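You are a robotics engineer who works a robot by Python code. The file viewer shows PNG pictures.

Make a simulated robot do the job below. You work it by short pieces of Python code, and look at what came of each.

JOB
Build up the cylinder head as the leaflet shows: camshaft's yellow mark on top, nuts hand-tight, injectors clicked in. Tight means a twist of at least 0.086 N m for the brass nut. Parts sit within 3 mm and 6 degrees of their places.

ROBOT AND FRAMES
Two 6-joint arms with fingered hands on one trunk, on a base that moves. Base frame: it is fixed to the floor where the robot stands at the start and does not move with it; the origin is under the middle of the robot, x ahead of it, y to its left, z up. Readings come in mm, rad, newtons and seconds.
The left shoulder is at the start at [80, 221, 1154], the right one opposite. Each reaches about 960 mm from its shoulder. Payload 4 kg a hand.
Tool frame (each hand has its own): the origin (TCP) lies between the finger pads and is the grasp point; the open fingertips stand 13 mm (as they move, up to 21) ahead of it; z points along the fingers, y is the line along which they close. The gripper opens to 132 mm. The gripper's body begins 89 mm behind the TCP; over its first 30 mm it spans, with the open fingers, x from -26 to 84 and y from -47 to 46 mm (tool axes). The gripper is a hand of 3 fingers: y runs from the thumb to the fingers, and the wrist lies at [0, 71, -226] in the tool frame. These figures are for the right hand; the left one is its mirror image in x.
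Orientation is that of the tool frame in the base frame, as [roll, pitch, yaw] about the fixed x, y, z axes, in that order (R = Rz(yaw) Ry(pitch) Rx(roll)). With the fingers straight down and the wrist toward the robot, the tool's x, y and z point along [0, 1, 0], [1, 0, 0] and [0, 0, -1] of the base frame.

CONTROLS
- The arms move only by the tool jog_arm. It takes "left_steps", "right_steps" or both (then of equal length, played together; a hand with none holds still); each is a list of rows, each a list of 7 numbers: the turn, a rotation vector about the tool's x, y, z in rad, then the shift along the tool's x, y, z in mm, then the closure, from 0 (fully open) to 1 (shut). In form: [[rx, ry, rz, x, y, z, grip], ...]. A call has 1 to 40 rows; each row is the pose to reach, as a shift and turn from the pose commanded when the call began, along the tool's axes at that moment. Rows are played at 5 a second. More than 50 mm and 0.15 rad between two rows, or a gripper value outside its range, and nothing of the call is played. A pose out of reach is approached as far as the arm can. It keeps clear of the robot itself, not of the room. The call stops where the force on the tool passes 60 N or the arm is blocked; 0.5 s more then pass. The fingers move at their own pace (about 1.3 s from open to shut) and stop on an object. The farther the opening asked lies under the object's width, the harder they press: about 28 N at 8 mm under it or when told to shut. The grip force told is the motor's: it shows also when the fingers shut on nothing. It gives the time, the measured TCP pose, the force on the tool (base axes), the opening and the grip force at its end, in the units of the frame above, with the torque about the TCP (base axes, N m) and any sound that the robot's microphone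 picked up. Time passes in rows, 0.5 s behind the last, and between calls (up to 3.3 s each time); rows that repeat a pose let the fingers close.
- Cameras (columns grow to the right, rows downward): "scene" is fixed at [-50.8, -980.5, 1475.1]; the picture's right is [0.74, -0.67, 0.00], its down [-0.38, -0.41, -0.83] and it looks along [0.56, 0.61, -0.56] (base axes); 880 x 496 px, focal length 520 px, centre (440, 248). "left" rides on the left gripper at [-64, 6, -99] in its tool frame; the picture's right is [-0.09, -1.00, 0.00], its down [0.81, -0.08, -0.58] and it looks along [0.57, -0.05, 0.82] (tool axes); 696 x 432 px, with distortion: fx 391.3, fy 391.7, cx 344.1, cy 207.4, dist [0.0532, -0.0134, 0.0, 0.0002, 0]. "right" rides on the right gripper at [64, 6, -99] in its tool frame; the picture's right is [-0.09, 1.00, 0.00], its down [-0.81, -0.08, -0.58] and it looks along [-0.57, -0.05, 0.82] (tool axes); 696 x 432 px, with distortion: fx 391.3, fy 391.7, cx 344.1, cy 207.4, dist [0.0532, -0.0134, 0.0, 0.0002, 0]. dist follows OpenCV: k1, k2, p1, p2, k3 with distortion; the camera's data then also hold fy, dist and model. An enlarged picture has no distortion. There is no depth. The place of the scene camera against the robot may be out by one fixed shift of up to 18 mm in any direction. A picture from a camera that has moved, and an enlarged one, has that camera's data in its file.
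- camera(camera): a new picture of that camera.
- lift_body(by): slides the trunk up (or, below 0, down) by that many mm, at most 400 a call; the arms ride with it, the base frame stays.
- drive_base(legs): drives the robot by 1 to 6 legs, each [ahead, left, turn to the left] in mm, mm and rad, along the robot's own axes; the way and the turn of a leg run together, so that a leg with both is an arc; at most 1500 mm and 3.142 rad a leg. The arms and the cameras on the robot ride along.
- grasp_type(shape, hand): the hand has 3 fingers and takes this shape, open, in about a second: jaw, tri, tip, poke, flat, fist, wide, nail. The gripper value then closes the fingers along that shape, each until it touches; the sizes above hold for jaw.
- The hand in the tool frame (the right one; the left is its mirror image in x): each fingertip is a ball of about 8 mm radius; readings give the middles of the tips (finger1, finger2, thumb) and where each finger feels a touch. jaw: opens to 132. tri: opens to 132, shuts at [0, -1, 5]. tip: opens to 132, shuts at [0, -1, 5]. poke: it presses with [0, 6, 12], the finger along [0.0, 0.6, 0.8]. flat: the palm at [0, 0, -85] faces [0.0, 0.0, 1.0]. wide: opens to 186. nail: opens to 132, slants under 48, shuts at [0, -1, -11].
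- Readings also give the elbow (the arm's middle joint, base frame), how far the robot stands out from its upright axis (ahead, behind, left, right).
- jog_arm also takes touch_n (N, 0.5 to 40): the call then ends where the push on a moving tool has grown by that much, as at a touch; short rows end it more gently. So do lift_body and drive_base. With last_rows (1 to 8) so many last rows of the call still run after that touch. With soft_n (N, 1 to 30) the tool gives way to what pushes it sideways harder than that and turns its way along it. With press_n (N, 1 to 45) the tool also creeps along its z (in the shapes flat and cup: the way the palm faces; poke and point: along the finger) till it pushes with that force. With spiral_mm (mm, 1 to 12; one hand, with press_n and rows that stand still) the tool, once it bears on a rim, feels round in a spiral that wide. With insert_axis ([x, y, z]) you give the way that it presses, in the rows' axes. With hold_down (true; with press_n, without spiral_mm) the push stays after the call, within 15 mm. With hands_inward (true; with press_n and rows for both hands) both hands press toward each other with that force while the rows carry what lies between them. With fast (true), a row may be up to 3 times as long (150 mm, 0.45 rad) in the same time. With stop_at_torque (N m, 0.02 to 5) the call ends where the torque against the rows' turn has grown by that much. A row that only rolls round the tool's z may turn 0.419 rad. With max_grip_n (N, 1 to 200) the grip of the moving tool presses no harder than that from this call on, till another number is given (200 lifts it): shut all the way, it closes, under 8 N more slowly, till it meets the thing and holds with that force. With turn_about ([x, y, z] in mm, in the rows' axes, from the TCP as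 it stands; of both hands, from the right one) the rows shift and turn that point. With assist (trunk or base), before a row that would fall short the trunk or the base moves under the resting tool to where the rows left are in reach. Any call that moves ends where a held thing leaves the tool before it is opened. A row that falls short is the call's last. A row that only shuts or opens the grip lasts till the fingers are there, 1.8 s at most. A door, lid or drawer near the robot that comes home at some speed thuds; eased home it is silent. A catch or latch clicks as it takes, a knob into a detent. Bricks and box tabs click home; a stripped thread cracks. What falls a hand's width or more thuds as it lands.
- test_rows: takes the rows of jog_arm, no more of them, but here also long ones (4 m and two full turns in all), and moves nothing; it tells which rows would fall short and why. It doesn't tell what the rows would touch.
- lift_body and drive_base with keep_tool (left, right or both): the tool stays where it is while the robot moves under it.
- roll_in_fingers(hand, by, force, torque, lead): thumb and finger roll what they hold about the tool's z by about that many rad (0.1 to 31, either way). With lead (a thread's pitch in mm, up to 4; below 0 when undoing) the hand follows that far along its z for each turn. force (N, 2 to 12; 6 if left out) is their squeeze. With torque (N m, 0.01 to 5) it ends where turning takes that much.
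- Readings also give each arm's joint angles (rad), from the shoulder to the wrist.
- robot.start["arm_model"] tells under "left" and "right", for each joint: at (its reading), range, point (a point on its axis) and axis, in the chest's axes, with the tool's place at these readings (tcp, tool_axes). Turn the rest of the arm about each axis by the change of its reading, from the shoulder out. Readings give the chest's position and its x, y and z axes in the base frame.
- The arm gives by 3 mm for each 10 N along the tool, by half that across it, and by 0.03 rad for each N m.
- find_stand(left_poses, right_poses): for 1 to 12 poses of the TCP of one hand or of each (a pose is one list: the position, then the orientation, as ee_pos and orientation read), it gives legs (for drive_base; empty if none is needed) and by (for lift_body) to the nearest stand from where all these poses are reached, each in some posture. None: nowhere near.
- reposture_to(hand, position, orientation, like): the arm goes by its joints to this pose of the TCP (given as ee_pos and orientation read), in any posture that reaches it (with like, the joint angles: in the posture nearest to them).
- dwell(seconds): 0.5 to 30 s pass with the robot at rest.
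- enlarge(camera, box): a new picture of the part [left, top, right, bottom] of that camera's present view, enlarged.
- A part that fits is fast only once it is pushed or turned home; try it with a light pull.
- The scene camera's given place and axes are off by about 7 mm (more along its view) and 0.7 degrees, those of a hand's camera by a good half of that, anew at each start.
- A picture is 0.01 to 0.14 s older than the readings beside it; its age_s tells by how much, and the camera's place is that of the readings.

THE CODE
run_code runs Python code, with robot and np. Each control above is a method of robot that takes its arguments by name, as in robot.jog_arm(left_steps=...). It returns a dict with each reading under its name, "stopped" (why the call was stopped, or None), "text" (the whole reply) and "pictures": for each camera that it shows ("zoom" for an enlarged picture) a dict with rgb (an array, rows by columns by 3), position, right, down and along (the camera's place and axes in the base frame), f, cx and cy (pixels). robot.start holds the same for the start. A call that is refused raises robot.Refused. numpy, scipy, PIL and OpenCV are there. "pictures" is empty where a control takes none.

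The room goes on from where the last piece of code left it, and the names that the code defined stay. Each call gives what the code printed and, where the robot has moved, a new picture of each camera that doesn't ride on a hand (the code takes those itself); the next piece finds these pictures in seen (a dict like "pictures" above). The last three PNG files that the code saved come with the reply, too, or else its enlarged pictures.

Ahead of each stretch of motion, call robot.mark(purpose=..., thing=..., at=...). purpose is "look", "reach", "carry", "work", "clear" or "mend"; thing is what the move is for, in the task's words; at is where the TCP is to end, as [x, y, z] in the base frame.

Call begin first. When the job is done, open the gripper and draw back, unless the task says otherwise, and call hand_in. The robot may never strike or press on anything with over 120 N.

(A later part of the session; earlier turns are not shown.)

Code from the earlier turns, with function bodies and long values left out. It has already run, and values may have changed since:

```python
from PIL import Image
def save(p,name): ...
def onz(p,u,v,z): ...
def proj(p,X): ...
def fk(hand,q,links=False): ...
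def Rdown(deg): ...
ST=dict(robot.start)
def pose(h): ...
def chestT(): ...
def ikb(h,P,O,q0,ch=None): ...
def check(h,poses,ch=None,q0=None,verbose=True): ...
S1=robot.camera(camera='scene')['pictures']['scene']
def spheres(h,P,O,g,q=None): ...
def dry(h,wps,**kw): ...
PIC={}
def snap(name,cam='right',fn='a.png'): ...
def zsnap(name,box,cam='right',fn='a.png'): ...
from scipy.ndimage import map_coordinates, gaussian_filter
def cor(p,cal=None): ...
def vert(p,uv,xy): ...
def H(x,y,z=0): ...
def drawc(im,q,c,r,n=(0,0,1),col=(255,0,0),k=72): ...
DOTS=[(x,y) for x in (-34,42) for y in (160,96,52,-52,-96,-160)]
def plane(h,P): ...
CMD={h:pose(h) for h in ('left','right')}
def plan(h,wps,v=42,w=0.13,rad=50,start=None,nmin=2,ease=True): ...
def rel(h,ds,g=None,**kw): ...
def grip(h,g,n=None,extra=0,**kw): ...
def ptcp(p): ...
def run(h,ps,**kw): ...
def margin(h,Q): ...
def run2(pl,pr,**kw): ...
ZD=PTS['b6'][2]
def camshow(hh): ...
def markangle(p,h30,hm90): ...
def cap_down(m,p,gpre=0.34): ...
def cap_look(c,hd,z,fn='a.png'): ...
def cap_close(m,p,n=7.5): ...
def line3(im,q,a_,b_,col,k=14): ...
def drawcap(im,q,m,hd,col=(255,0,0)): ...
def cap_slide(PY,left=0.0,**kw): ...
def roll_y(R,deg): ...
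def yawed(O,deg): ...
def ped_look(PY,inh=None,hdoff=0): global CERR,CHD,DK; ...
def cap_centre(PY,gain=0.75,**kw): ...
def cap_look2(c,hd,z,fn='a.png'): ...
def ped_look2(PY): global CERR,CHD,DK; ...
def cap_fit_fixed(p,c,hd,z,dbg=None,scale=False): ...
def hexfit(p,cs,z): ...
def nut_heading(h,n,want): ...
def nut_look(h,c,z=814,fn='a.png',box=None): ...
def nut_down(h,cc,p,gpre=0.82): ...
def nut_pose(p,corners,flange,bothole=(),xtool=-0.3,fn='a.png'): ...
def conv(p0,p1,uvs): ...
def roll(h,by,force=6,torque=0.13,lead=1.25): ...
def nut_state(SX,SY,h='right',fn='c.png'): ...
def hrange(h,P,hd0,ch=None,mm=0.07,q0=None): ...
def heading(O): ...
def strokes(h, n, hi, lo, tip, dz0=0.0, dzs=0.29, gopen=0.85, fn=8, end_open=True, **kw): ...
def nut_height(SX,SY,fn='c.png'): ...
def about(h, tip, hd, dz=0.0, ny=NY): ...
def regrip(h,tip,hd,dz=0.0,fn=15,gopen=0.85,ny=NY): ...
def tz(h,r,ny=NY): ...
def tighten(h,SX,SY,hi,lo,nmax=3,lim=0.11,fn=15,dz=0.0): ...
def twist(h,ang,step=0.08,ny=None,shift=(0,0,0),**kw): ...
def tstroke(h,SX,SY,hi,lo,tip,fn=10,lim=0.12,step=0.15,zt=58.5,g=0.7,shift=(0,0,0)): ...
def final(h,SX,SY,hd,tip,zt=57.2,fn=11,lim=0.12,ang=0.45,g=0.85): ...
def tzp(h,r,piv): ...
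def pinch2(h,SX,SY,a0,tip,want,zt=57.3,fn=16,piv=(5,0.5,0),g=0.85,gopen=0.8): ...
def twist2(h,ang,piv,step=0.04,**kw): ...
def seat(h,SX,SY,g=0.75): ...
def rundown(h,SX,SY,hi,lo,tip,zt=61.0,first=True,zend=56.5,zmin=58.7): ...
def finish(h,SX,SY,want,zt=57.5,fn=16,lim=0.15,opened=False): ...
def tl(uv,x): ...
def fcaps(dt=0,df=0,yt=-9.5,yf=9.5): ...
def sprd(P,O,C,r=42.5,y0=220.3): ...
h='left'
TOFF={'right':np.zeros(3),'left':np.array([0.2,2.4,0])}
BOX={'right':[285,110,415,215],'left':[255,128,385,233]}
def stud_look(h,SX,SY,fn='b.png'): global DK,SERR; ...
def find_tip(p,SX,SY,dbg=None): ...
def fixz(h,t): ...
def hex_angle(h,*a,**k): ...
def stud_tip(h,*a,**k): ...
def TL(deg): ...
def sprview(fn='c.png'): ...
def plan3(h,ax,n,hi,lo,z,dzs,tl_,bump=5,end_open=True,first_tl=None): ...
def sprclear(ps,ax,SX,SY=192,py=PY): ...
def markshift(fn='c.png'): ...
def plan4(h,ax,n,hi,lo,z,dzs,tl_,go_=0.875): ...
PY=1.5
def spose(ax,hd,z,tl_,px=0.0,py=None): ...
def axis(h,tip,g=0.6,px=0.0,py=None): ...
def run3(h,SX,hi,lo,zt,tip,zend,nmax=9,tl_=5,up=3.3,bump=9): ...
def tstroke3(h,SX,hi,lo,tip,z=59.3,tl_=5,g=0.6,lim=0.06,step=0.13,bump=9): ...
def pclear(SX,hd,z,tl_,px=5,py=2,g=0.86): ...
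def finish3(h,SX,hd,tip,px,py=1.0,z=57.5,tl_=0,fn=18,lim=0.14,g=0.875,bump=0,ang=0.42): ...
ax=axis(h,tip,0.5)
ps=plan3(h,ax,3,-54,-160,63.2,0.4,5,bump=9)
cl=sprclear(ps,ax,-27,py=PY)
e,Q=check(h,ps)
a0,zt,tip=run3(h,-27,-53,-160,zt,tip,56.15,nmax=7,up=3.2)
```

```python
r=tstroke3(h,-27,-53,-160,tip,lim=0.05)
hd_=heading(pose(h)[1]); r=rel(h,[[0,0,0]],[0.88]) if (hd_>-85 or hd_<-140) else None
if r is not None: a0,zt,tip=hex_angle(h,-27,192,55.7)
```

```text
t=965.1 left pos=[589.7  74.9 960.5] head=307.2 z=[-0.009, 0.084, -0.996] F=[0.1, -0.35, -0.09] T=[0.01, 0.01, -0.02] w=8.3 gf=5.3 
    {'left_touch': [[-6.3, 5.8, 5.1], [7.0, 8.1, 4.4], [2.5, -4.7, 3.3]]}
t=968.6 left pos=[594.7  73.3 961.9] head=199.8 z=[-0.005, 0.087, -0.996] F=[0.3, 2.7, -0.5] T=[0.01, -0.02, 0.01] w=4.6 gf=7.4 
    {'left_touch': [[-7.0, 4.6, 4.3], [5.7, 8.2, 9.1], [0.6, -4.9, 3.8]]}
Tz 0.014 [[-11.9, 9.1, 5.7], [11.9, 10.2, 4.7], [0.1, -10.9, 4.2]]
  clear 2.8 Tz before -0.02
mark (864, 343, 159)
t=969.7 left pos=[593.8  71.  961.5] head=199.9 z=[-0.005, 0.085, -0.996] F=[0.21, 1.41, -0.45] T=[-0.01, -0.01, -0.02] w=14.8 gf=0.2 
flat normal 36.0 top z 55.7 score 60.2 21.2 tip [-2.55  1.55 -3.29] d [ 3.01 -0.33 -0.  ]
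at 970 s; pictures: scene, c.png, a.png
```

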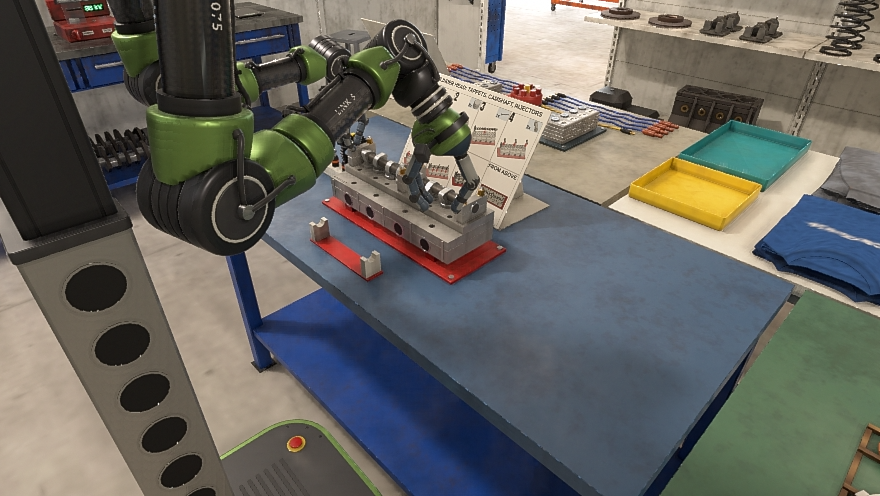

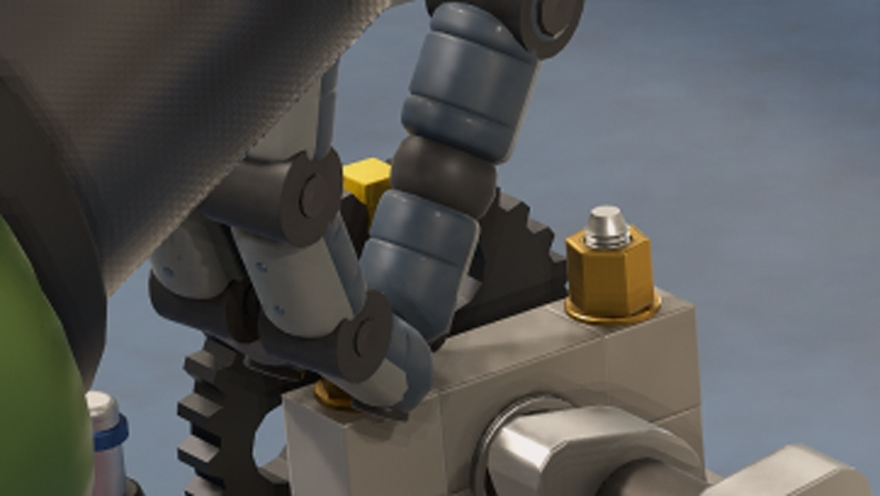

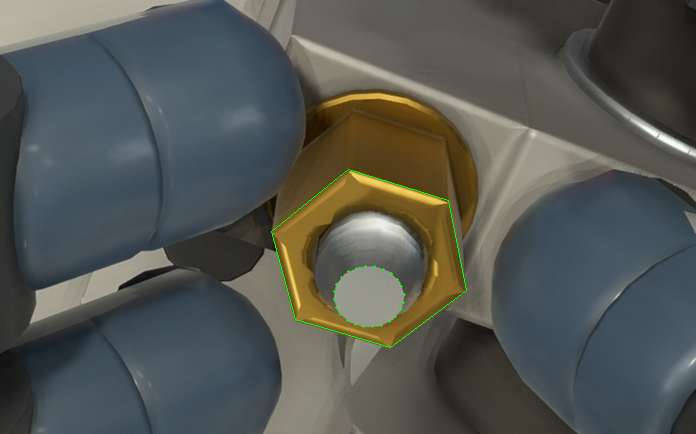

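```python
r=tstroke3(h,-27,-53,-160,tip,lim=0.05,g=0.45)
hd_=heading(pose(h)[1]); print(hd_); tip=stud_tip(h,-27,192)
```

```text
t=971.9 left pos=[588.2  74.7 964. ] head=306.9 z=[-0.0, 0.089, -0.996] F=[-0.03, -0.1, 0.17] T=[-0.05, 0.05, 0.01] w=5.7 gf=4.9 
    {'left_touch': [[-5.8, 7.0, 5.7], [7.1, 6.9, 5.7], [-0.3, -4.1, 6.1]]}
t=974.3 left pos=[593.4  75.7 963.6] head=249.6 z=[-0.007, 0.094, -0.996] F=[0.7, 3.5, 0.2] T=[0.02, -0.03, 0.04] w=3.9 gf=7.2 STOP: stopped in row 9 (left hand): the torque grew by the amount asked; the commanded pose is now the measured one
    {'left_touch': [[-6.5, 5.2, 4.9], [5.8, 5.2, 4.9], [1.2, -4.2, 4.9]]}
Tz 0.041 [[-11.9, 7.8, 4.9], [12.0, 8.0, 4.6], [0.4, -10.2, 3.6]]
  clear 2.8 Tz before 0.01
mark (42, 394, 168)
-110.41708910389237
stud tip in tool [ 0.41  2.74 -0.76] d [ 2.07 -0.49 -0.  ] 22.2
at 974 s; pictures: scene, c.png, a.png
```

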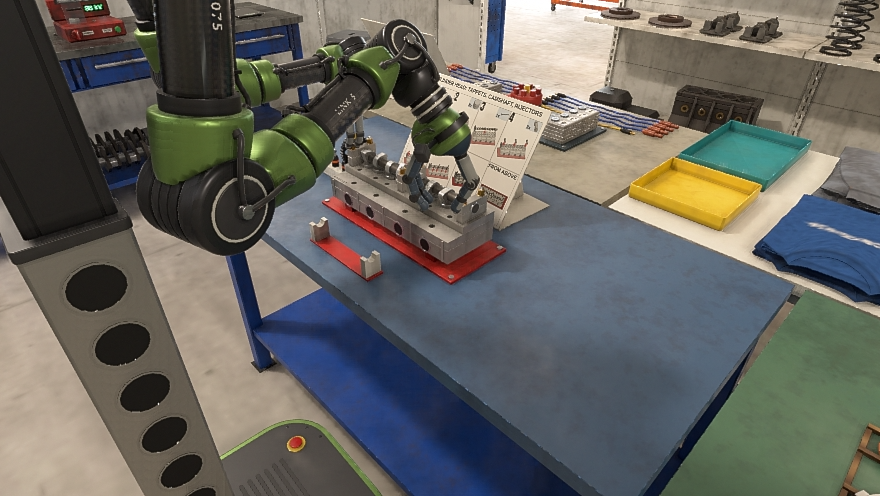

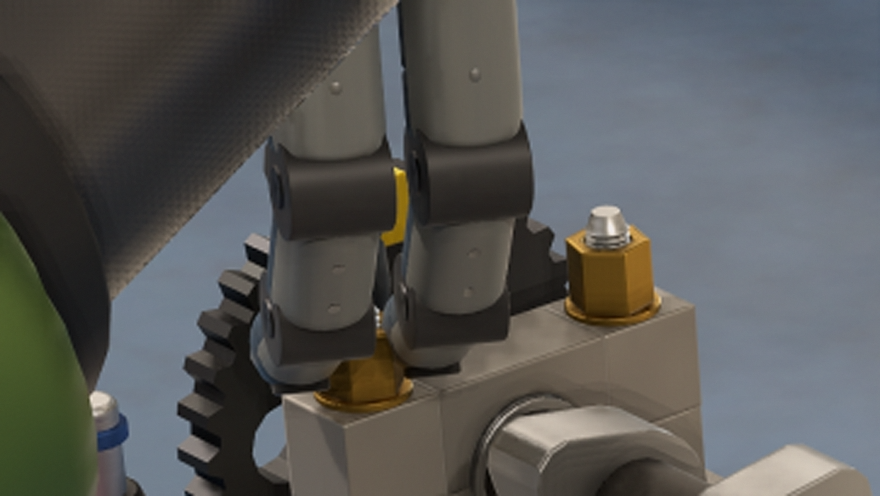

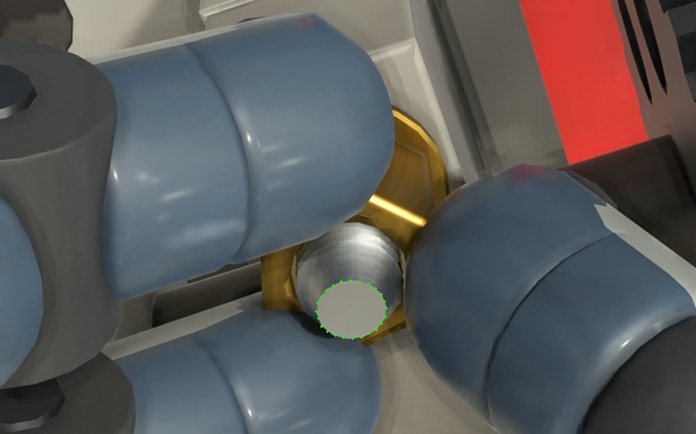

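```python
Pc,Oc=CMD[h]; ax=(Pc+Oc@np.array(tip))[:2]; zc=(Pc+Oc@[0,PY,4])[2]+4-ZD; print(zc)
ps=[(*spose(ax,-110.4,zc+1.5,5,0.4,2.2),0.93),(*spose(ax,-111,zc+6,5,0,1.0),0.91),(*spose(ax,-122,zc+7,4,-1.5,0.5),0.9),(*spose(ax,-134,zc+4,2,-4,0.5),0.885),(*spose(ax,-141,59.5,0,-5.3,0.8),0.875),(*spose(ax,-141,58.2,0,-5.3,0.8),0.875)]
cl=sprclear(ps,ax,-27); print(cl); assert min(cl)>1.5
robot.mark(purpose='work',thing='brass nut',at=H(-27,192,58).tolist())
r=run(h,ps,fast=True)
a0,zt,tip=hex_angle(h,-27,192,55.7); markshift()
```

```text
60.50436621036522
[2.7, 4.9, 6.5, 8.1, 7.5, 7.1]
t=976.0 left pos=[596.4  70.5 960.5] head=219.1 z=[0.003, -0.005, -1.0] F=[-1.1, 0.2, -0.5] T=[-0.01, -0.02, 0.0] w=15.8 gf=0.0 
flat normal 14.0 top z 55.8 score 46.4 20.2 tip [-5.74  0.99 -3.8 ] d [ 2.65 -1.07 -0.  ]
mark None
at 976 s; pictures: scene, a.png, c.png
```

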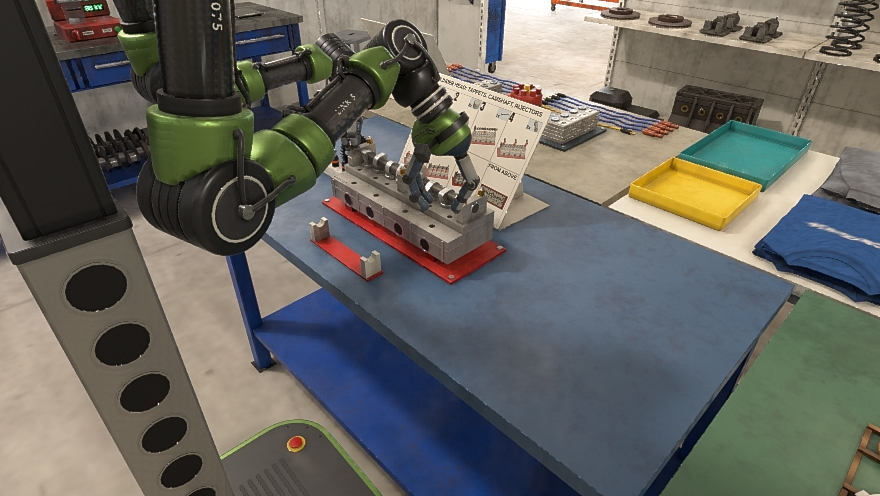

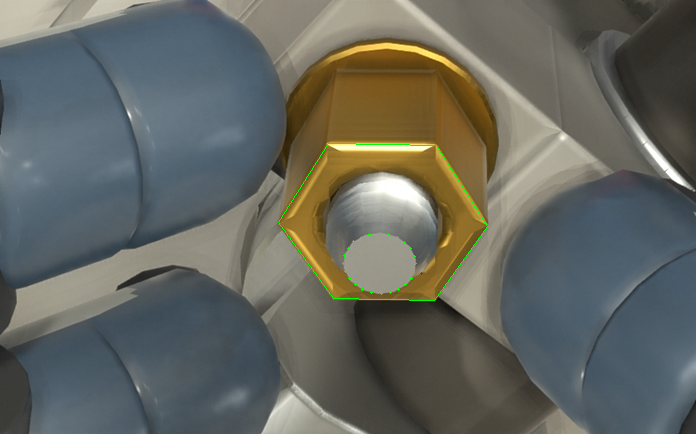

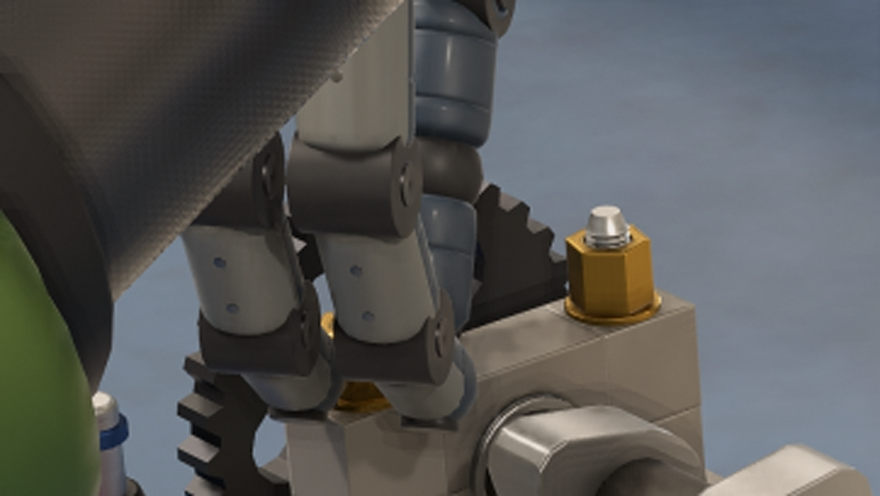

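```python
r=grip(h,1.0,24,extra=1); piv=(tip[0],tip[1]+1.0,0); t0=tzp(h,r,piv); print('Tz0',round(t0,3),ST.get(h+" joints allow a turn about the tool's z of"))
if all(t is None or t[2]<11.5 for t in r['left_touch']) and abs(t0)<0.06:
    r=twist2(h,np.radians(18),piv,stop_at_torque=0.125)
zsnap('n3z',BOX[h],h,'b.png')
```

```text
t=977.5 left pos=[596.9  69.  959.9] head=219.2 z=[0.004, -0.003, -1.0] F=[1.35, 0.81, 0.31] T=[-0.02, 0.04, 0.03] w=4.1 gf=23.9 
    {'left_touch': [[-9.0, 6.5, 5.5], None, [-1.9, -3.5, 2.7]]}
[[-11.6, 12.0, 4.5], [12.2, -2.6, 0.1], [-0.3, -9.3, 3.7]]
Tz0 0.038 [0.349, -1.745]
t=979.6 left pos=[596.1  68.7 959.9] head=201.3 z=[0.003, -0.003, -1.0] F=[3.4, 3.4, 0.4] T=[-0.04, 0.04, 0.08] w=4.0 gf=23.8 
    {'left_touch': [[-9.2, 7.0, 5.8], None, [-0.5, -3.8, 2.9]]}
Tz 0.108 [[-11.6, 12.0, 4.5], [12.2, -2.6, 0.1], [-0.3, -9.3, 3.7]]
at 980 s; pictures: scene, b.png
```

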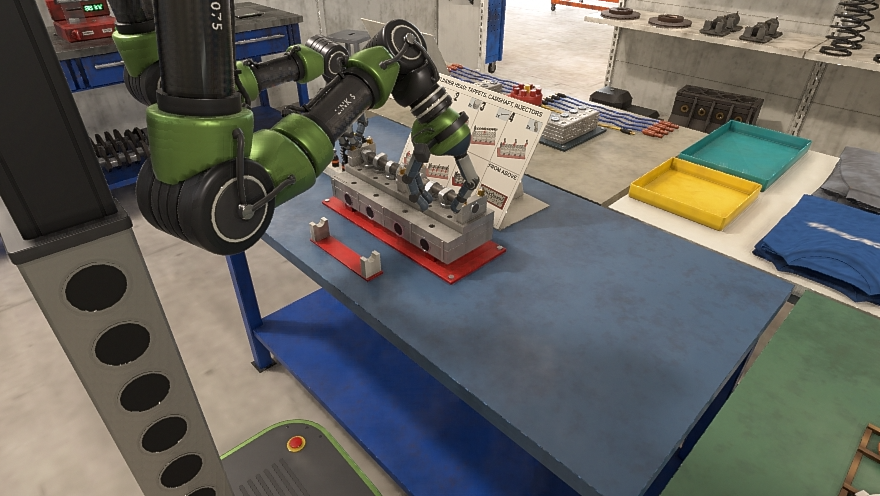

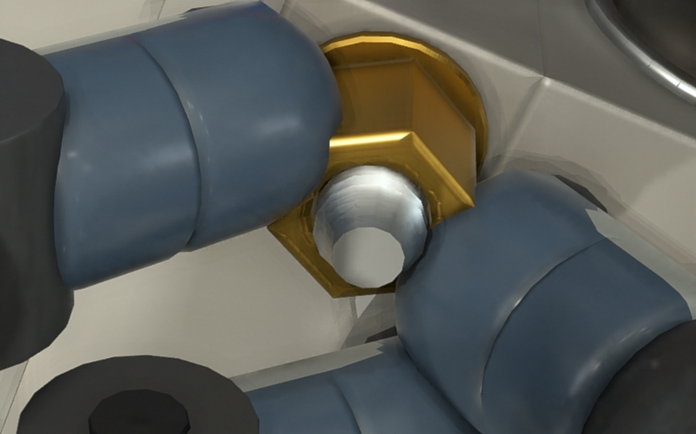

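```python
r=twist2(h,0.068,piv,step=0.034,stop_at_torque=0.08,max_grip_n=27)
zsnap('n3z',BOX[h],h,'b.png'); print(ST['left_joint angles'])
```

```text
t=980.4 left pos=[595.8  68.5 959.8] head=197.7 z=[0.002, 0.0, -1.0] F=[3.4, 3.6, 0.0] T=[0.01, 0.0, 0.13] w=4.1 gf=27.1 
    {'left_touch': [[-10.1, 7.0, 4.6], None, [-1.3, -3.2, 3.5]]}
Tz 0.158 [[-11.6, 12.0, 4.5], [12.2, -2.6, 0.1], [-0.3, -9.3, 3.7]]
[0.127, -0.026, 0.0, 1.649, -0.136, -0.935, -2.925]
at 980 s; pictures: scene, b.png
```

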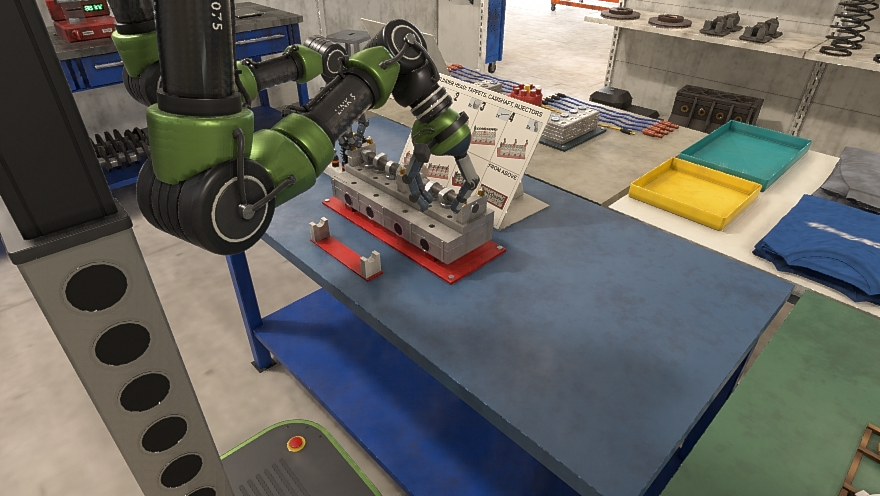

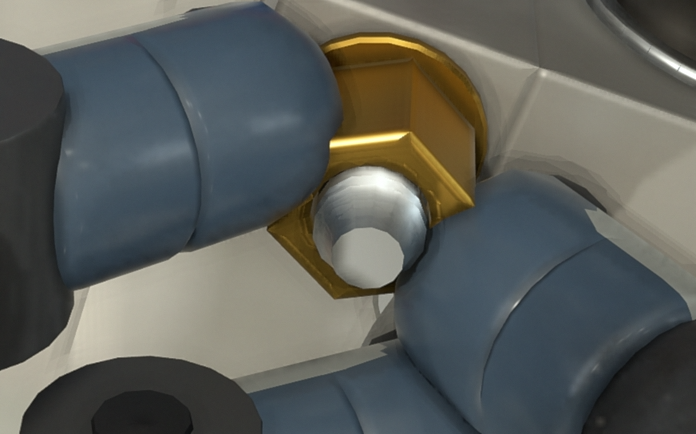

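```python
robot.mark(purpose='clear',thing='brass nut',at=H(-27,192,64).tolist())
r=rel(h,[[0,0,0],[0,0,6]],[0.86,0.86])
a0,zt,tip=hex_angle(h,-27,192,55.7,None)
zsnap('leaf6',[470,130,545,215],'scene','a.png')
zsnap('rack',[295,130,365,175],'scene','b.png')
snap('L_inj2','left','c.png')
print([k for k in PIC.keys()])
```

```text
t=983.0 left pos=[593.4  67.1 965.7] head=197.2 z=[0.011, -0.002, -1.0] F=[-0.3, 0.0, 0.5] T=[-0.02, -0.04, 0.03] w=18.2 gf=0.0 
flat normal 1.0 top z 55.4 score 46.2 20.9 tip [-7.03  0.62  2.6 ] d [ 3.04 -1.7  -0.  ]
['h1', 'h1a', 'h1b', 'h1c', 's_f1', 'g1', 's_g1', 'g1a', 'g1b', 'h2', 'h2a', 'g2', 'g2a', 'g3', 'i1', 'i1a', 'i1b', 'i1c', 'i1d', 's_i1', 'i2', 's_i2', 'i3', 's_i3', 'i4', 's_i4', 'tmp', 's_i', 'tmp2', 'tmp3', 'cR', 'cL', 'cRa', 'cLa', 'cLb', 'cRb', 'cR2', 'cL2', 'cR3', 'cL3', 'cR4', 'cL4', 'cR5', 'cL5', 'cR6', 'cR7', 'cL6', 'cS', 'cL8', 'cL9', 'k1', 'kL', 'sM', 'sN', 'k1a', 'k2', 'sN2', 'sN3', 'n1', 'n2', 'n2f', 'n3z', 's', 'hx', 'n', 'side', 'spr', 'L_inj1', 'leaf6', 'rack', 'L_inj2']
at 983 s; pictures: scene, a.png, b.png, c.png
```

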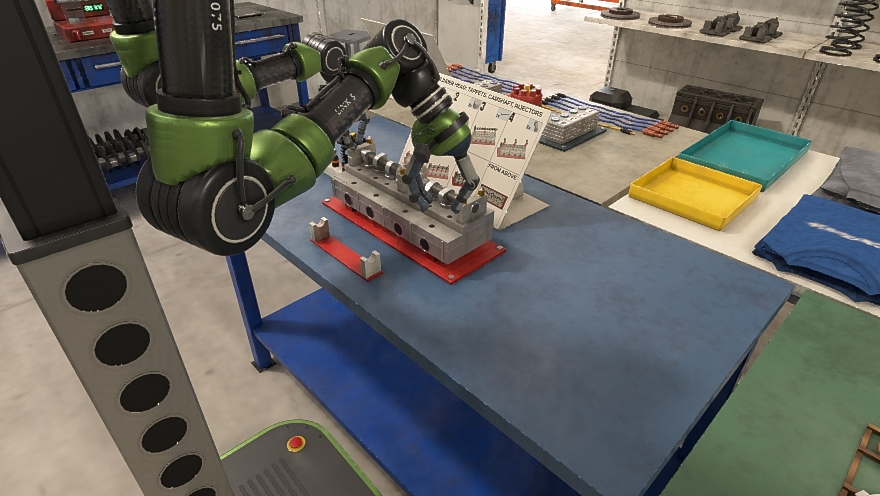

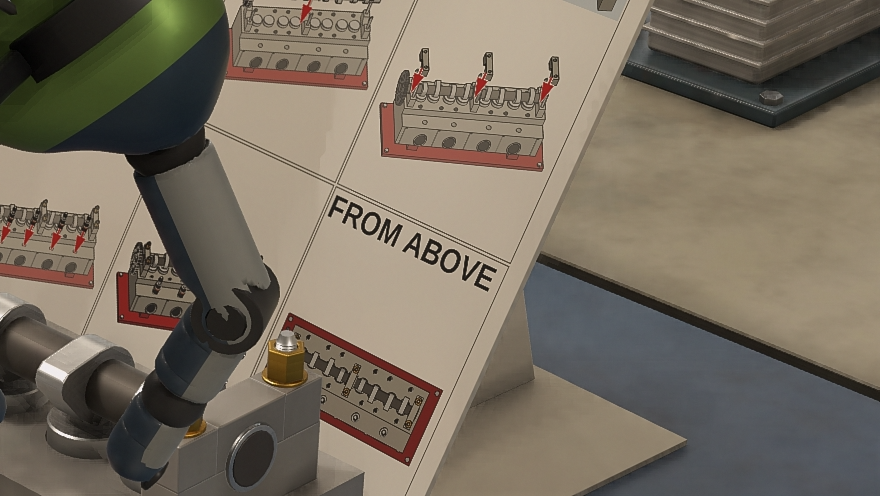

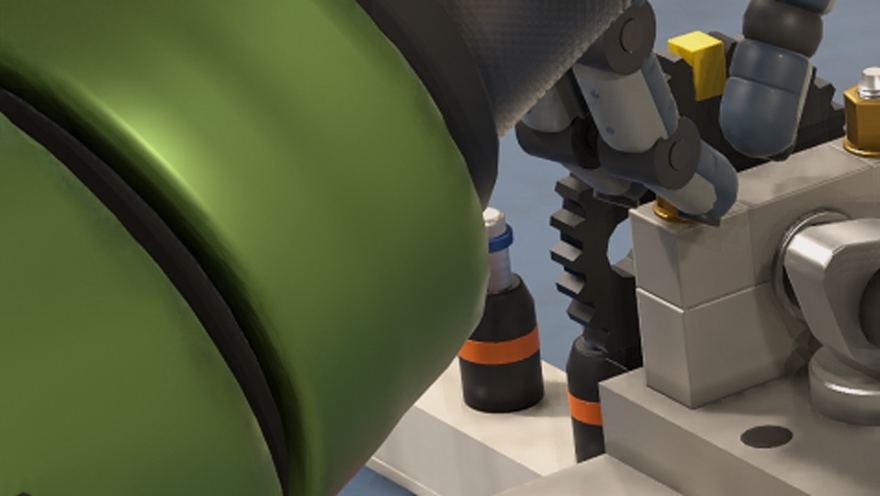

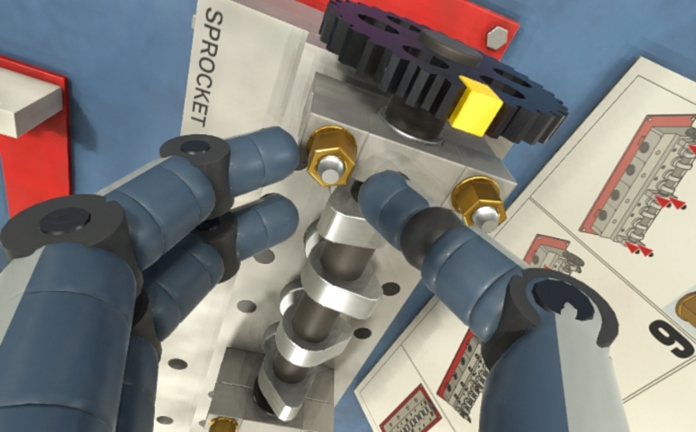

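```python
snap('R_now','right','a.png')
zsnap('leafL',[330,290,560,432],'left','b.png')
for k in ('h1','g1','kL','cL','cLa','cLb'): 
    if k in PIC: print(k,PIC[k]['cam'],np.round(PIC[k]['position']),np.round(PIC[k]['along'],2),round(PIC[k]['f']))
print(S1['rgb'].shape,S1['f'])
im=Image.fromarray(robot.start['pictures']['scene']['rgb']).crop((290,70,550,260)).resize((1040,760),Image.LANCZOS); im.save('c.png')
```

```text
h1 right [ 646. -479. 1046.] [ 0.33  0.47 -0.81] 391
g1 right [ 640. -478.  928.] [ 0.33  0.47 -0.82] 391
kL left [ 395.  282. 1177.] [ 0.66 -0.04 -0.75] 391
cL left [ 334.   79. 1025.] [ 0.68  0.08 -0.73] 391
cLa left [ 334.   79. 1025.] [ 0.68  0.08 -0.73] 783
cLb left [ 334.   79. 1025.] [ 0.68  0.08 -0.73] 726
(496, 880, 3) 520.3
at 983 s; pictures: a.png, b.png, c.png
```

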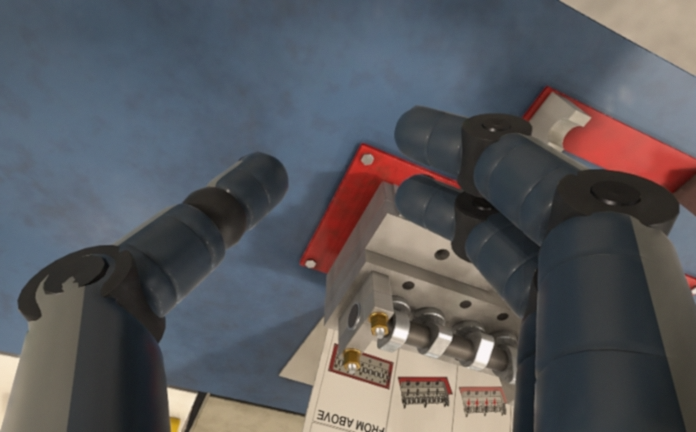

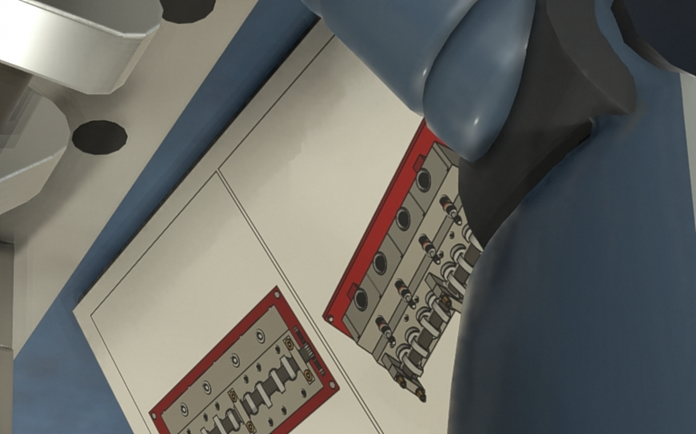

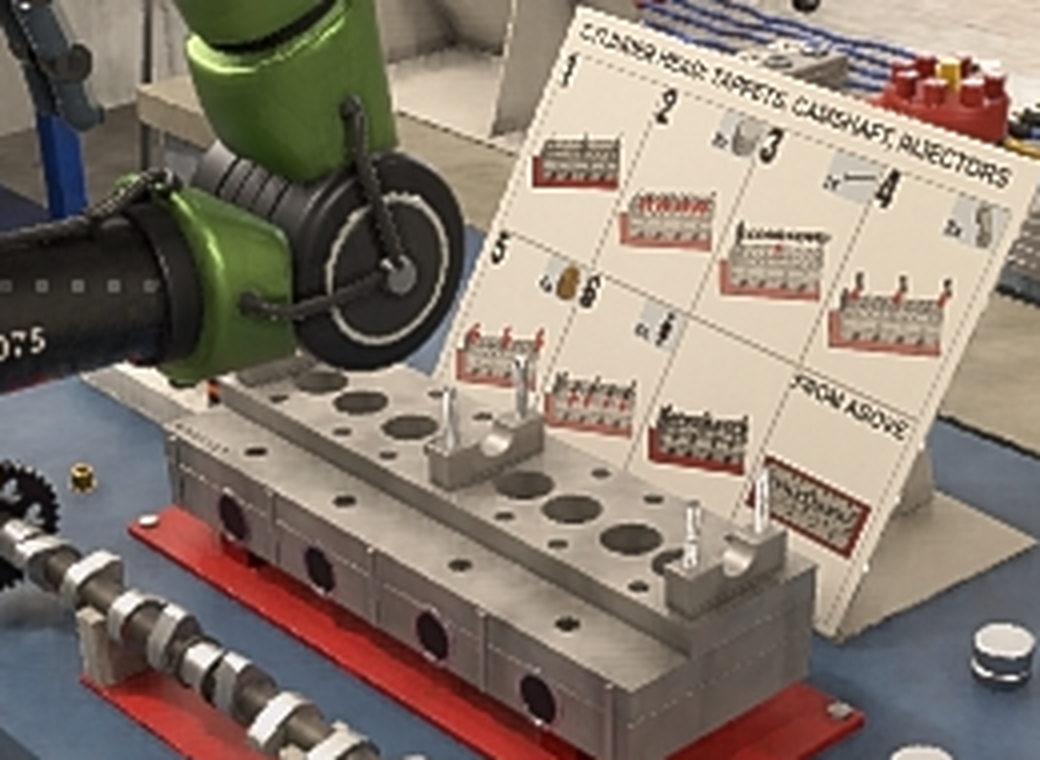

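```python
zsnap('leafR',[395,365,515,430],'right','a.png')
zsnap('leafL',[445,325,500,400],'left','b.png')
save(PIC['kL'],'c.png')
```

```text
at 983 s; pictures: a.png, b.png, c.png
```

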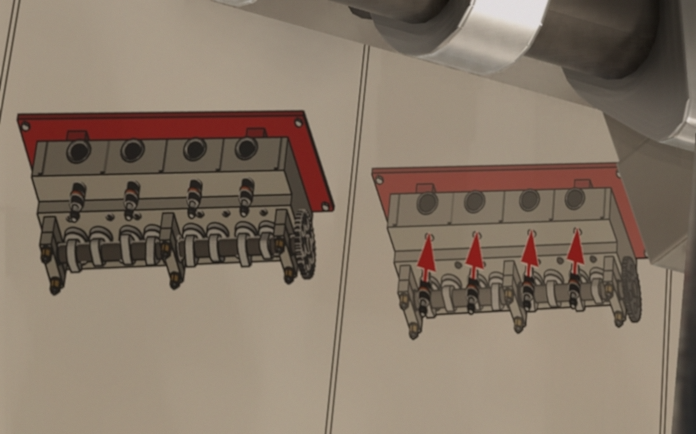

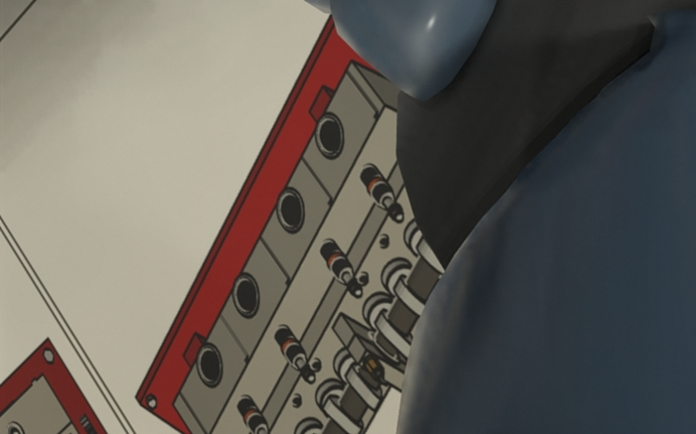

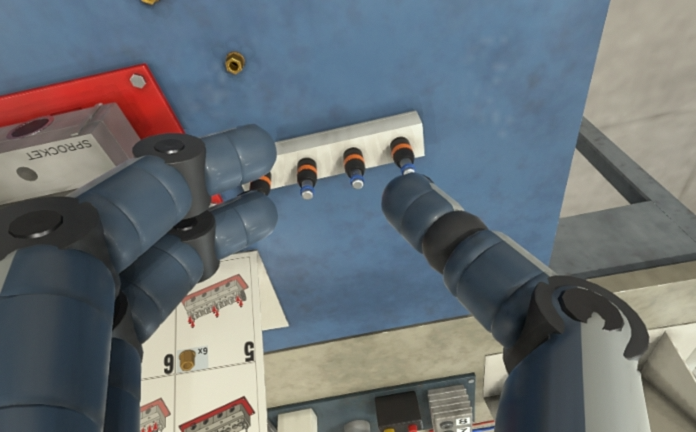

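```python
p=PIC['rack']
for n,uv in (('top',(493,216)),('ring',(495,236)),('shoulder',(499,285)),('cone end',(499,315)),('band',(500,338)),('bottom',(503,392))): print(n,vert(p,uv,(630.6,238.2)).round(1))
q=cor(PIC['kL'])
for uv in ((307,195),(358,184),(408,173)): print(onz(q,*uv,879.3).round(1))
for uv in ((416,111),(423,124),(424,157)): print([onz(q,*uv,z).round(1) for z in (801,828)])
INJ={'i4':np.array([632.9,188.4]),'i3':np.array([630.6,238.2]),'i2':np.array([628.6,288.1]),'i1':np.array([626.6,338.0])}
c0,A=chestT()
for dzz in (0,-40,-80):
    ch=(c0+[0,0,dzz],A); print('trunk',dzz)
    for n,xy in INJ.items():
        P=np.array([*xy,850.]); print('  ',n,np.round(hrange('left',P,plane('left',P)-130,ch)),ikb('left',P,Rdown(plane('left',P)-130),np.array(ST['left_joint angles']),ch)[1].round(1))
    for y in (140,52,-52,-140):
        P=H(-68,y,5); print('   hole',y,np.round(hrange('left',P,plane('left',P)-130,ch)),np.round(hrange('left',P+[0,0,70],plane('left',P)-130,ch)))
```

```text
top [632.9 236.9 879.4]
ring [632.8 237.  873.9]
shoulder [632.4 237.2 860.4]
cone end [631.6 237.6 852.1]
band [631.3 237.8 845.6]
bottom [630.5 238.2 830.4]
[630.4 238.8 879.3]
[627.9 289.3 879.3]
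[625.2 337.7 879.3]
[array([606.4, 362.8, 801. ]), array([591.1, 357.5, 828. ])]
[array([623.5, 369.8, 801. ]), array([607., 364., 828.])]
[array([667.2, 370.1, 801. ]), array([647.5, 364.2, 828. ])]
trunk 0
Traceback (most recent call last):
  File "code212", line 11, in <module>
    P=np.array([*xy,850.]); print('  ',n,np.round(hrange('left',P,plane('left',P)-130,ch)),ikb('left',P,Rdown(plane('left',P)-130),np.array(ST['left_joint angles']),ch)[1].round(1))
                                                                                           ^^^^^^^^^^^^^^^^^^^^^^^^^^^^^^^^^^^^^^^^^^^^^^^^^^^^^^^^^^^^^^^^^^^^^^^^^^^^^^^^^^^^^^
AttributeError: 'float' object has no attribute 'round'
at 983 s; pictures: none, as the robot has not moved
```

```python
INJ={'i4':np.array([632.9,188.4]),'i3':np.array([630.5,238.4]),'i2':np.array([628.0,288.6]),'i1':np.array([625.5,338.2])}
for dzz in (0,-40,-80,-120):
    ch=(c0+[0,0,dzz],A); print('trunk',dzz)
    for n,xy in INJ.items():
        P=np.array([*xy,848.]); print('  ',n,np.round(hrange('left',P,plane('left',P)-130,ch)),np.round(hrange('left',P+[0,0,110],plane('left',P)-130,ch)),round(ikb('left',P,Rdown(plane('left',P)-130),np.array(ST['left_joint angles']),ch)[1],1))
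    for y in (140,52,-52,-140):
        P=H(-68,y,0); print('   hole',y,np.round(hrange('left',P,plane('left',P)-130,ch)),np.round(hrange('left',P+[0,0,60],plane('left',P)-130,ch)))
print(DOTS)
```

```text
trunk 0
   i4 [ -84. -152.] [ -12. -148.] 0.0
   i3 [ -91. -147.] [  -7. -143.] 0.0
   i2 [-98. -98.] [ -30. -138.] 2.8
   i1 [-94. -94.] [ -50. -134.] 17.8
   hole 140 [ -42. -166.] [ -66. -166.]
   hole 52 [ -55. -179.] [ -79. -179.]
   hole -52 [ -56. -192.] [ -88. -192.]
   hole -140 [ 138. -202.] [ -90. -202.]
trunk -40
   i4 [ -52. -148.] [ -40. -148.] 0.0
   i3 [ -63. -143.] [ -27. -143.] 0.0
   i2 [ -74. -138.] [   2. -138.] 0.0
   i1 [ -94. -138.] [ -26. -134.] 0.0
   hole 140 [ -58. -166.] [ -74. -166.]
   hole 52 [ -71. -179.] [ -87. -179.]
   hole -52 [ -80. -192.] [ -96. -192.]
   hole -140 [ -78. -202.] [-102. -202.]
trunk -80
   i4 [ -16. -148.] [ -52. -148.] 0.0
   i3 [ -35. -143.] [ -43. -143.] 0.0
   i2 [ -50. -138.] [ -30. -138.] 0.0
   i1 [ -66. -134.] [   2. -134.] 0.0
   hole 140 [ -70. -166.] [ -82. -166.]
   hole 52 [ -83. -179.] [ -95. -179.]
   hole -52 [ -92. -192.] [-108. -192.]
   hole -140 [ -98. -202.] [-114. -202.]
trunk -120
   i4 [ -24. -148.] [ -60. -144.] 0.0
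   i3 [   9. -143.] [ -55. -139.] 0.0
   i2 [ -22. -138.] [ -46. -134.] 0.0
   i1 [ -42. -134.] [ -34. -130.] 0.0
   hole 140 [ -78. -166.] [ -90. -162.]
   hole 52 [ -91. -179.] [-103. -175.]
   hole -52 [-104. -192.] [-116. -188.]
   hole -140 [-106. -202.] [-122. -198.]
[(-34, 160), (-34, 96), (-34, 52), (-34, -52), (-34, -96), (-34, -160), (42, 160), (42, 96), (42, 52), (42, -52), (42, -96), (42, -160)]
at 983 s; pictures: none, as the robot has not moved
```

```python
qs=cor(S1); cam=np.array(qs['position'])
def occl(P,O,dzz=0):
    ch=(c0+[0,0,dzz],A); q,e=ikb('right',P,O,np.array(ST['right_joint angles']),ch); pts=[A@p_+ch[0] for p_ in fk('right',q,True)[2]]
    S=[(pts[1]+(pts[3]-pts[1])*t,55) for t in np.linspace(0,1,8)]+[(pts[3],85)]+[(pts[3]+(pts[5]-pts[3])*t,55) for t in np.linspace(0,1,8)]+[(P+O@np.array(p_),r_) for p_,r_ in (([0,71,-226],60),([0,35,-170],50),([0,0,-110],55),([0,0,-40],50))]
    out=[]
    for X in [H(-68,y,0) for y in (-140,-52,52,140)]+[np.array([*INJ['i3'],860]),np.array([*INJ['i1'],860])]:
        d=(X-cam)/np.linalg.norm(X-cam); out.append(int(min(np.linalg.norm(np.cross(c_-cam,d))-r_ for c_,r_ in S)))
    return round(e,1),round(float(margin('right',q[None]).min()),2),out
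for P in ([437,-429,1060],[600,-560,1000],[640,-560,950],[640,-600,1000],[680,-560,1000],[560,-640,1000],[520,-520,1100]):
    P=np.array(P,float); O=Rdown(plane('right',P)+125); print(P,occl(P,O),occl(P-[0,0,50],O,-50))
```

```text
[ 437. -429. 1060.] (0.0, 0.34, [11, 17, 52, 29, -2, -27]) (0.0, 0.34, [-27, 8, 25, -5, -40, -36])
[ 600. -560. 1000.] (0.0, 0.62, [61, 23, -16, -46, -79, -64]) (0.0, 0.62, [24, -7, -40, -55, -41, -42])
[ 640. -560.  950.] (0.0, 0.77, [49, 13, -19, -36, -46, -29]) (0.0, 0.77, [20, -18, -60, -72, -42, -15])
[ 640. -600. 1000.] (0.0, 0.66, [42, 8, -21, -33, -37, -19]) (0.0, 0.66, [12, -27, -65, -62, -34, -7])
[ 680. -560. 1000.] (0.0, 0.69, [52, 22, 0, -5, -9, 5]) (0.0, 0.69, [15, -19, -42, -36, -19, 6])
[ 560. -640. 1000.] (0.0, 0.61, [43, 18, -18, -48, -73, -63]) (0.0, 0.61, [5, -25, -45, -45, -35, -38])
[ 520. -520. 1100.] (0.0, 0.34, [100, 64, 27, 0, -28, -50]) (0.0, 0.34, [67, 32, -8, -38, -35, -8])
at 983 s; pictures: none, as the robot has not moved
```

```python
Pr,Or=pose('right'); SR=spheres('right',Pr,Or,0.75,np.array(ST['right_joint angles']))
for z in (3,70):
    P=H(-68,-140,z); O=Rdown(-110); q,e=ikb('left',P,O,np.array(ST['left_joint angles'])); SL=spheres('left',P,O,0.8,q)
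    print(z,e,sorted([(round(float(np.linalg.norm(a[1]-b[1])-a[2]-b[2])),a[0],b[0]) for a in SL for b in SR])[:3])
P,O=CMD[h]; Oi=Rdown(-128); IT=np.array([0,2.0,0]); Pi=np.array([*INJ['i4'],905.])-Oi@IT
wps=[(P+[0,0,32],O,0.84),(P+[18,62,48],Rdown(-146),0.78),(Pi+[-3,-12,75],Rdown(-131),0.73),(Pi,Oi,0.72)]
ps,Q=dry(h,wps,v=40,rad=25); print(margin(h,Q),sprclear(ps,H(27,192)[:2],27))
```

```text
3 6.135399838419547e-12 [(44, 'wrist', 'body'), (52, 'fore', 'body'), (59, 'fore', 'body')]
70 3.6481992905354584e-13 [(32, 'fore', 'wrist'), (37, 'wrist', 'body'), (38, 'fore', 'body')]
left rows 9 ikerr 0.0 qmin [ 0.14 -0.02  1.15 -0.5  -1.09 -2.95] qmax [ 0.31  0.24  1.73 -0.12 -0.85 -2.32] low elbow [ 186.   -2. 1208.]
{'head': (55, 'fing', 8), 'ped1': (3, 'fing', 0), 'cam': (18, 'thumb', 0), 'spr': (17, 'fing', 6), 'rack': (7, 'fing', 8)}
[1.56 1.13 0.83 2.36 0.92 0.05] [22.8, 22.4, 27.3, 26.4, 18.0, 17.3, 17.3, 18.4, 19.9]
at 983 s; pictures: none, as the robot has not moved
```

```python
for P in ([400,-520,1060],[370,-520,1090],[440,-530,1120],[330,-520,1060]):
    P=np.array(P,float); O=Rdown(plane('right',P)+128); print(P,occl(P,O),occl(P-[0,0,50],O,-50))
Pq=np.array([440,-530,1120.]); wr=[(Pq,Rdown(plane('right',Pq)+128),0.75)]
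pr,Q=dry('right',wr,v=20); print(margin('right',Q))
pl=plan(h,wps,v=40,rad=25)
robot.mark(purpose='reach',thing='injector',at=Pi.tolist())
r=run2(pl,pr)
p=zsnap('inj',[225,110,425,290],h,'a.png'); markshift()
```

```text
[ 400. -520. 1060.] (0.0, 0.28, [-3, 34, 50, 23, -6, -20]) (0.0, 0.28, [-1, 28, 9, -13, -43, -38])
[ 370. -520. 1090.] (0.0, 0.15, [-14, 9, 49, 46, 15, -4]) (0.0, 0.15, [-23, 8, 31, 7, -19, -41])
[ 440. -530. 1120.] (0.0, 0.22, [59, 80, 53, 28, 0, -24]) (0.0, 0.22, [37, 56, 18, -11, -44, -38])
[ 330. -520. 1060.] (0.0, 0.17, [-36, -14, 9, 33, 9, -8]) (0.0, 0.17, [-45, -23, -4, -1, -26, -51])
right rows 8 ikerr 0.0 qmin [-0.28 -0.33  2.22 -0.67 -1.7  -2.22] qmax [ 0.07 -0.27  2.35 -0.63 -1.66 -1.97] low elbow [  98. -444. 1212.]
{}
[1.59 0.83 0.22 2.19 0.3  0.78]
t=985.4 left pos=[633.7 190.  908. ] head=231.9 z=[0.004, -0.002, -1.0] F=[-0.3, -0.2, -0.5] T=[0.03, 0.01, -0.01] w=36.2 gf=0.0 
t=985.4 right pos=[ 437.4 -528.6 1122.1] head=111.7 z=[-0.001, 0.005, -1.0] F=[-0.4, 0.3, -0.5] T=[0.02, -0.04, -0.04] w=32.4 gf=0.0 
mark None
at 985 s; pictures: scene, a.png, c.png
```

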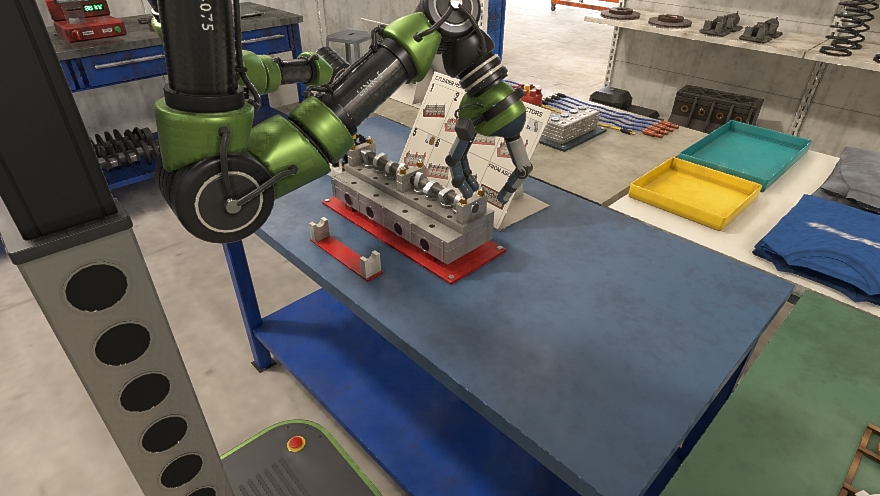

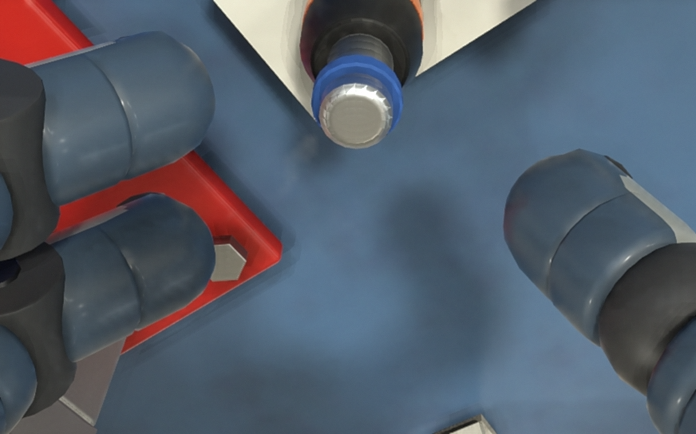

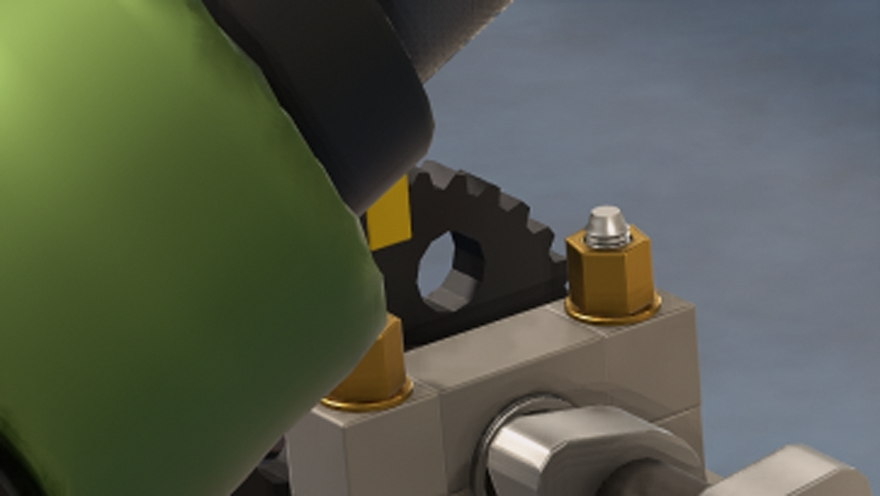

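```python
def inj_draw(im,q,c,ax=np.array([0,0,1.])):
    for dz,r_,col in ((0,4.0,(0,255,0)),(-5.4,5.6,(0,255,255)),(-27.3,9.6,(255,0,0)),(-31.3,9.7,(255,0,255)),(-36.5,9.7,(255,0,255)),(-49,9.6,(255,255,0))): drawc(im,q,c+ax*dz,r_,ax,col=col,k=24)
def inj_look(h,c,fn='a.png'):
    q0=cor(snap('tmp',h,None)); uv=proj(q0,c-[0,0,20]); p=zsnap('inj',[uv[0]-100,uv[1]-62,uv[0]+100,uv[1]+62],h,None); q=cor(p); a=p['rgb'].astype(float)
    blue=(a[...,2]>1.7*a[...,0])&(a[...,2]>1.45*a[...,1])&(a[...,2]>70); yy,xx=np.nonzero(blue); u0=proj(q,c-[0,0,5.4]); k=np.hypot(xx-u0[0],yy-u0[1])<90; yy,xx=yy[k],xx[k]
    um=(np.percentile(xx,1)+np.percentile(xx,99))/2; g=gaussian_filter(a[...,0],1.0)
    # top disc: bright, ringed by blue
    X=c.copy(); u1=proj(q,X); J=np.array([proj(q,X+[1,0,0])-u1,proj(q,X+[0,1,0])-u1]).T; th=np.linspace(0,2*np.pi,24,endpoint=False); E=np.array([np.cos(th),np.sin(th)])
    aa=np.arange(-6.5,6.6,0.1); G=np.array(np.meshgrid(aa,aa)).reshape(2,-1)
    def s_(r_): uv_=u1[:,None,None]+np.einsum('ij,jab->iab',J,G[:,:,None]+r_*E[:,None,:]); return map_coordinates(g,uv_[::-1],order=1,mode='nearest')
    sc=np.clip(s_(3.6)-s_(4.8),-30,70).mean(1); k=sc.argmax(); cc=X+[*G[:,k],0]
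    im=p['rgb'].copy(); inj_draw(im,q,cc); Image.fromarray(im).save(fn); P,O=ptcp(p); t=O.T@(cc-P)+TOFF[h]
    print('top',cc,'score',round(sc[k],1),'in tool',t,'blue mid',round(um-proj(q,cc-[0,0,5.4])[0],1)); return cc,t,p
cc,t,p=inj_look(h,np.array([*INJ['i4'],879.3]))
```

```text
top [634.7 190.1 879.3] score 37.8 in tool [-1.62  0.89 26.84] blue mid -8.2
at 985 s; pictures: a.png
```

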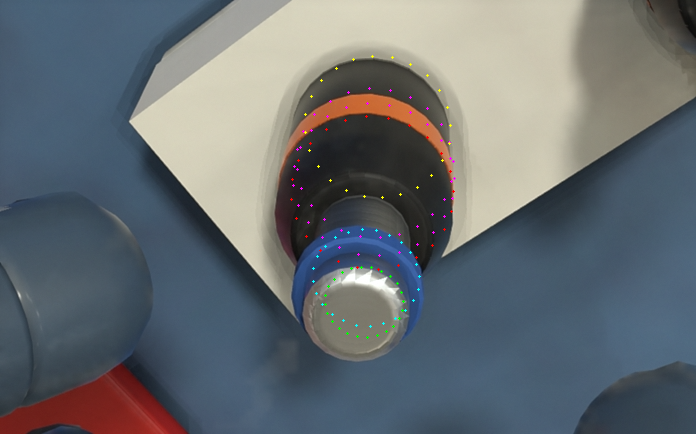

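```python
def inj_draw(im,q,c,ax=np.array([0,0,1.])):
    for dz,r_,col in ((-1,4.9,(0,255,0)),(-5.4,6.5,(0,255,255)),(-31.3,10.4,(255,0,255)),(-36.5,10.4,(255,0,255)),(-49,10.2,(255,255,0))): drawc(im,q,c+ax*dz,r_,ax,col=col,k=24)
def inj_look(h,c,fn='a.png',rng=6.5):
    q0=cor(snap('tmp',h,None)); uv=proj(q0,c-[0,0,20]); w=100 if uv[1]<150 else 130; p=zsnap('inj',[uv[0]-w,uv[1]-w*0.62,uv[0]+w,uv[1]+w*0.62],h,None); q=cor(p); a=p['rgb'].astype(float)
    g=gaussian_filter((a[...,0]+10)/(a[...,2]+10),1.0); g=np.minimum(g,1.1)
    X=c-[0,0,1]; u1=proj(q,X); J=np.array([proj(q,X+[1,0,0])-u1,proj(q,X+[0,1,0])-u1]).T; th=np.linspace(0,2*np.pi,36,endpoint=False); E=np.array([np.cos(th),np.sin(th)])
    aa=np.arange(-rng,rng+.1,0.1); G=np.array(np.meshgrid(aa,aa)).reshape(2,-1)
    def s_(r_): uv_=u1[:,None,None]+np.einsum('ij,jab->iab',J,G[:,:,None]+r_*E[:,None,:]); return map_coordinates(g,uv_[::-1],order=1,mode='nearest')
    sc=(np.clip(s_(4.55)-s_(5.3),-0.1,0.3)+0.5*np.clip(s_(4.2)-s_(5.7),-0.1,0.3)).mean(1); k=sc.argmax(); cc=c+[*G[:,k],0]
    im=p['rgb'].copy(); inj_draw(im,q,cc); Image.fromarray(im).save(fn); P,O=ptcp(p); t=O.T@(cc-P)+TOFF[h]
    print('top',cc,'score',round(sc[k],2),'in tool',t); return cc,t,p
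cc,t,p=inj_look(h,np.array([*INJ['i4'],879.3]))
```

```text
top [635.6 188.  879.3] score 0.33 in tool [ 0.38  1.99 26.85]
at 985 s; pictures: a.png
```

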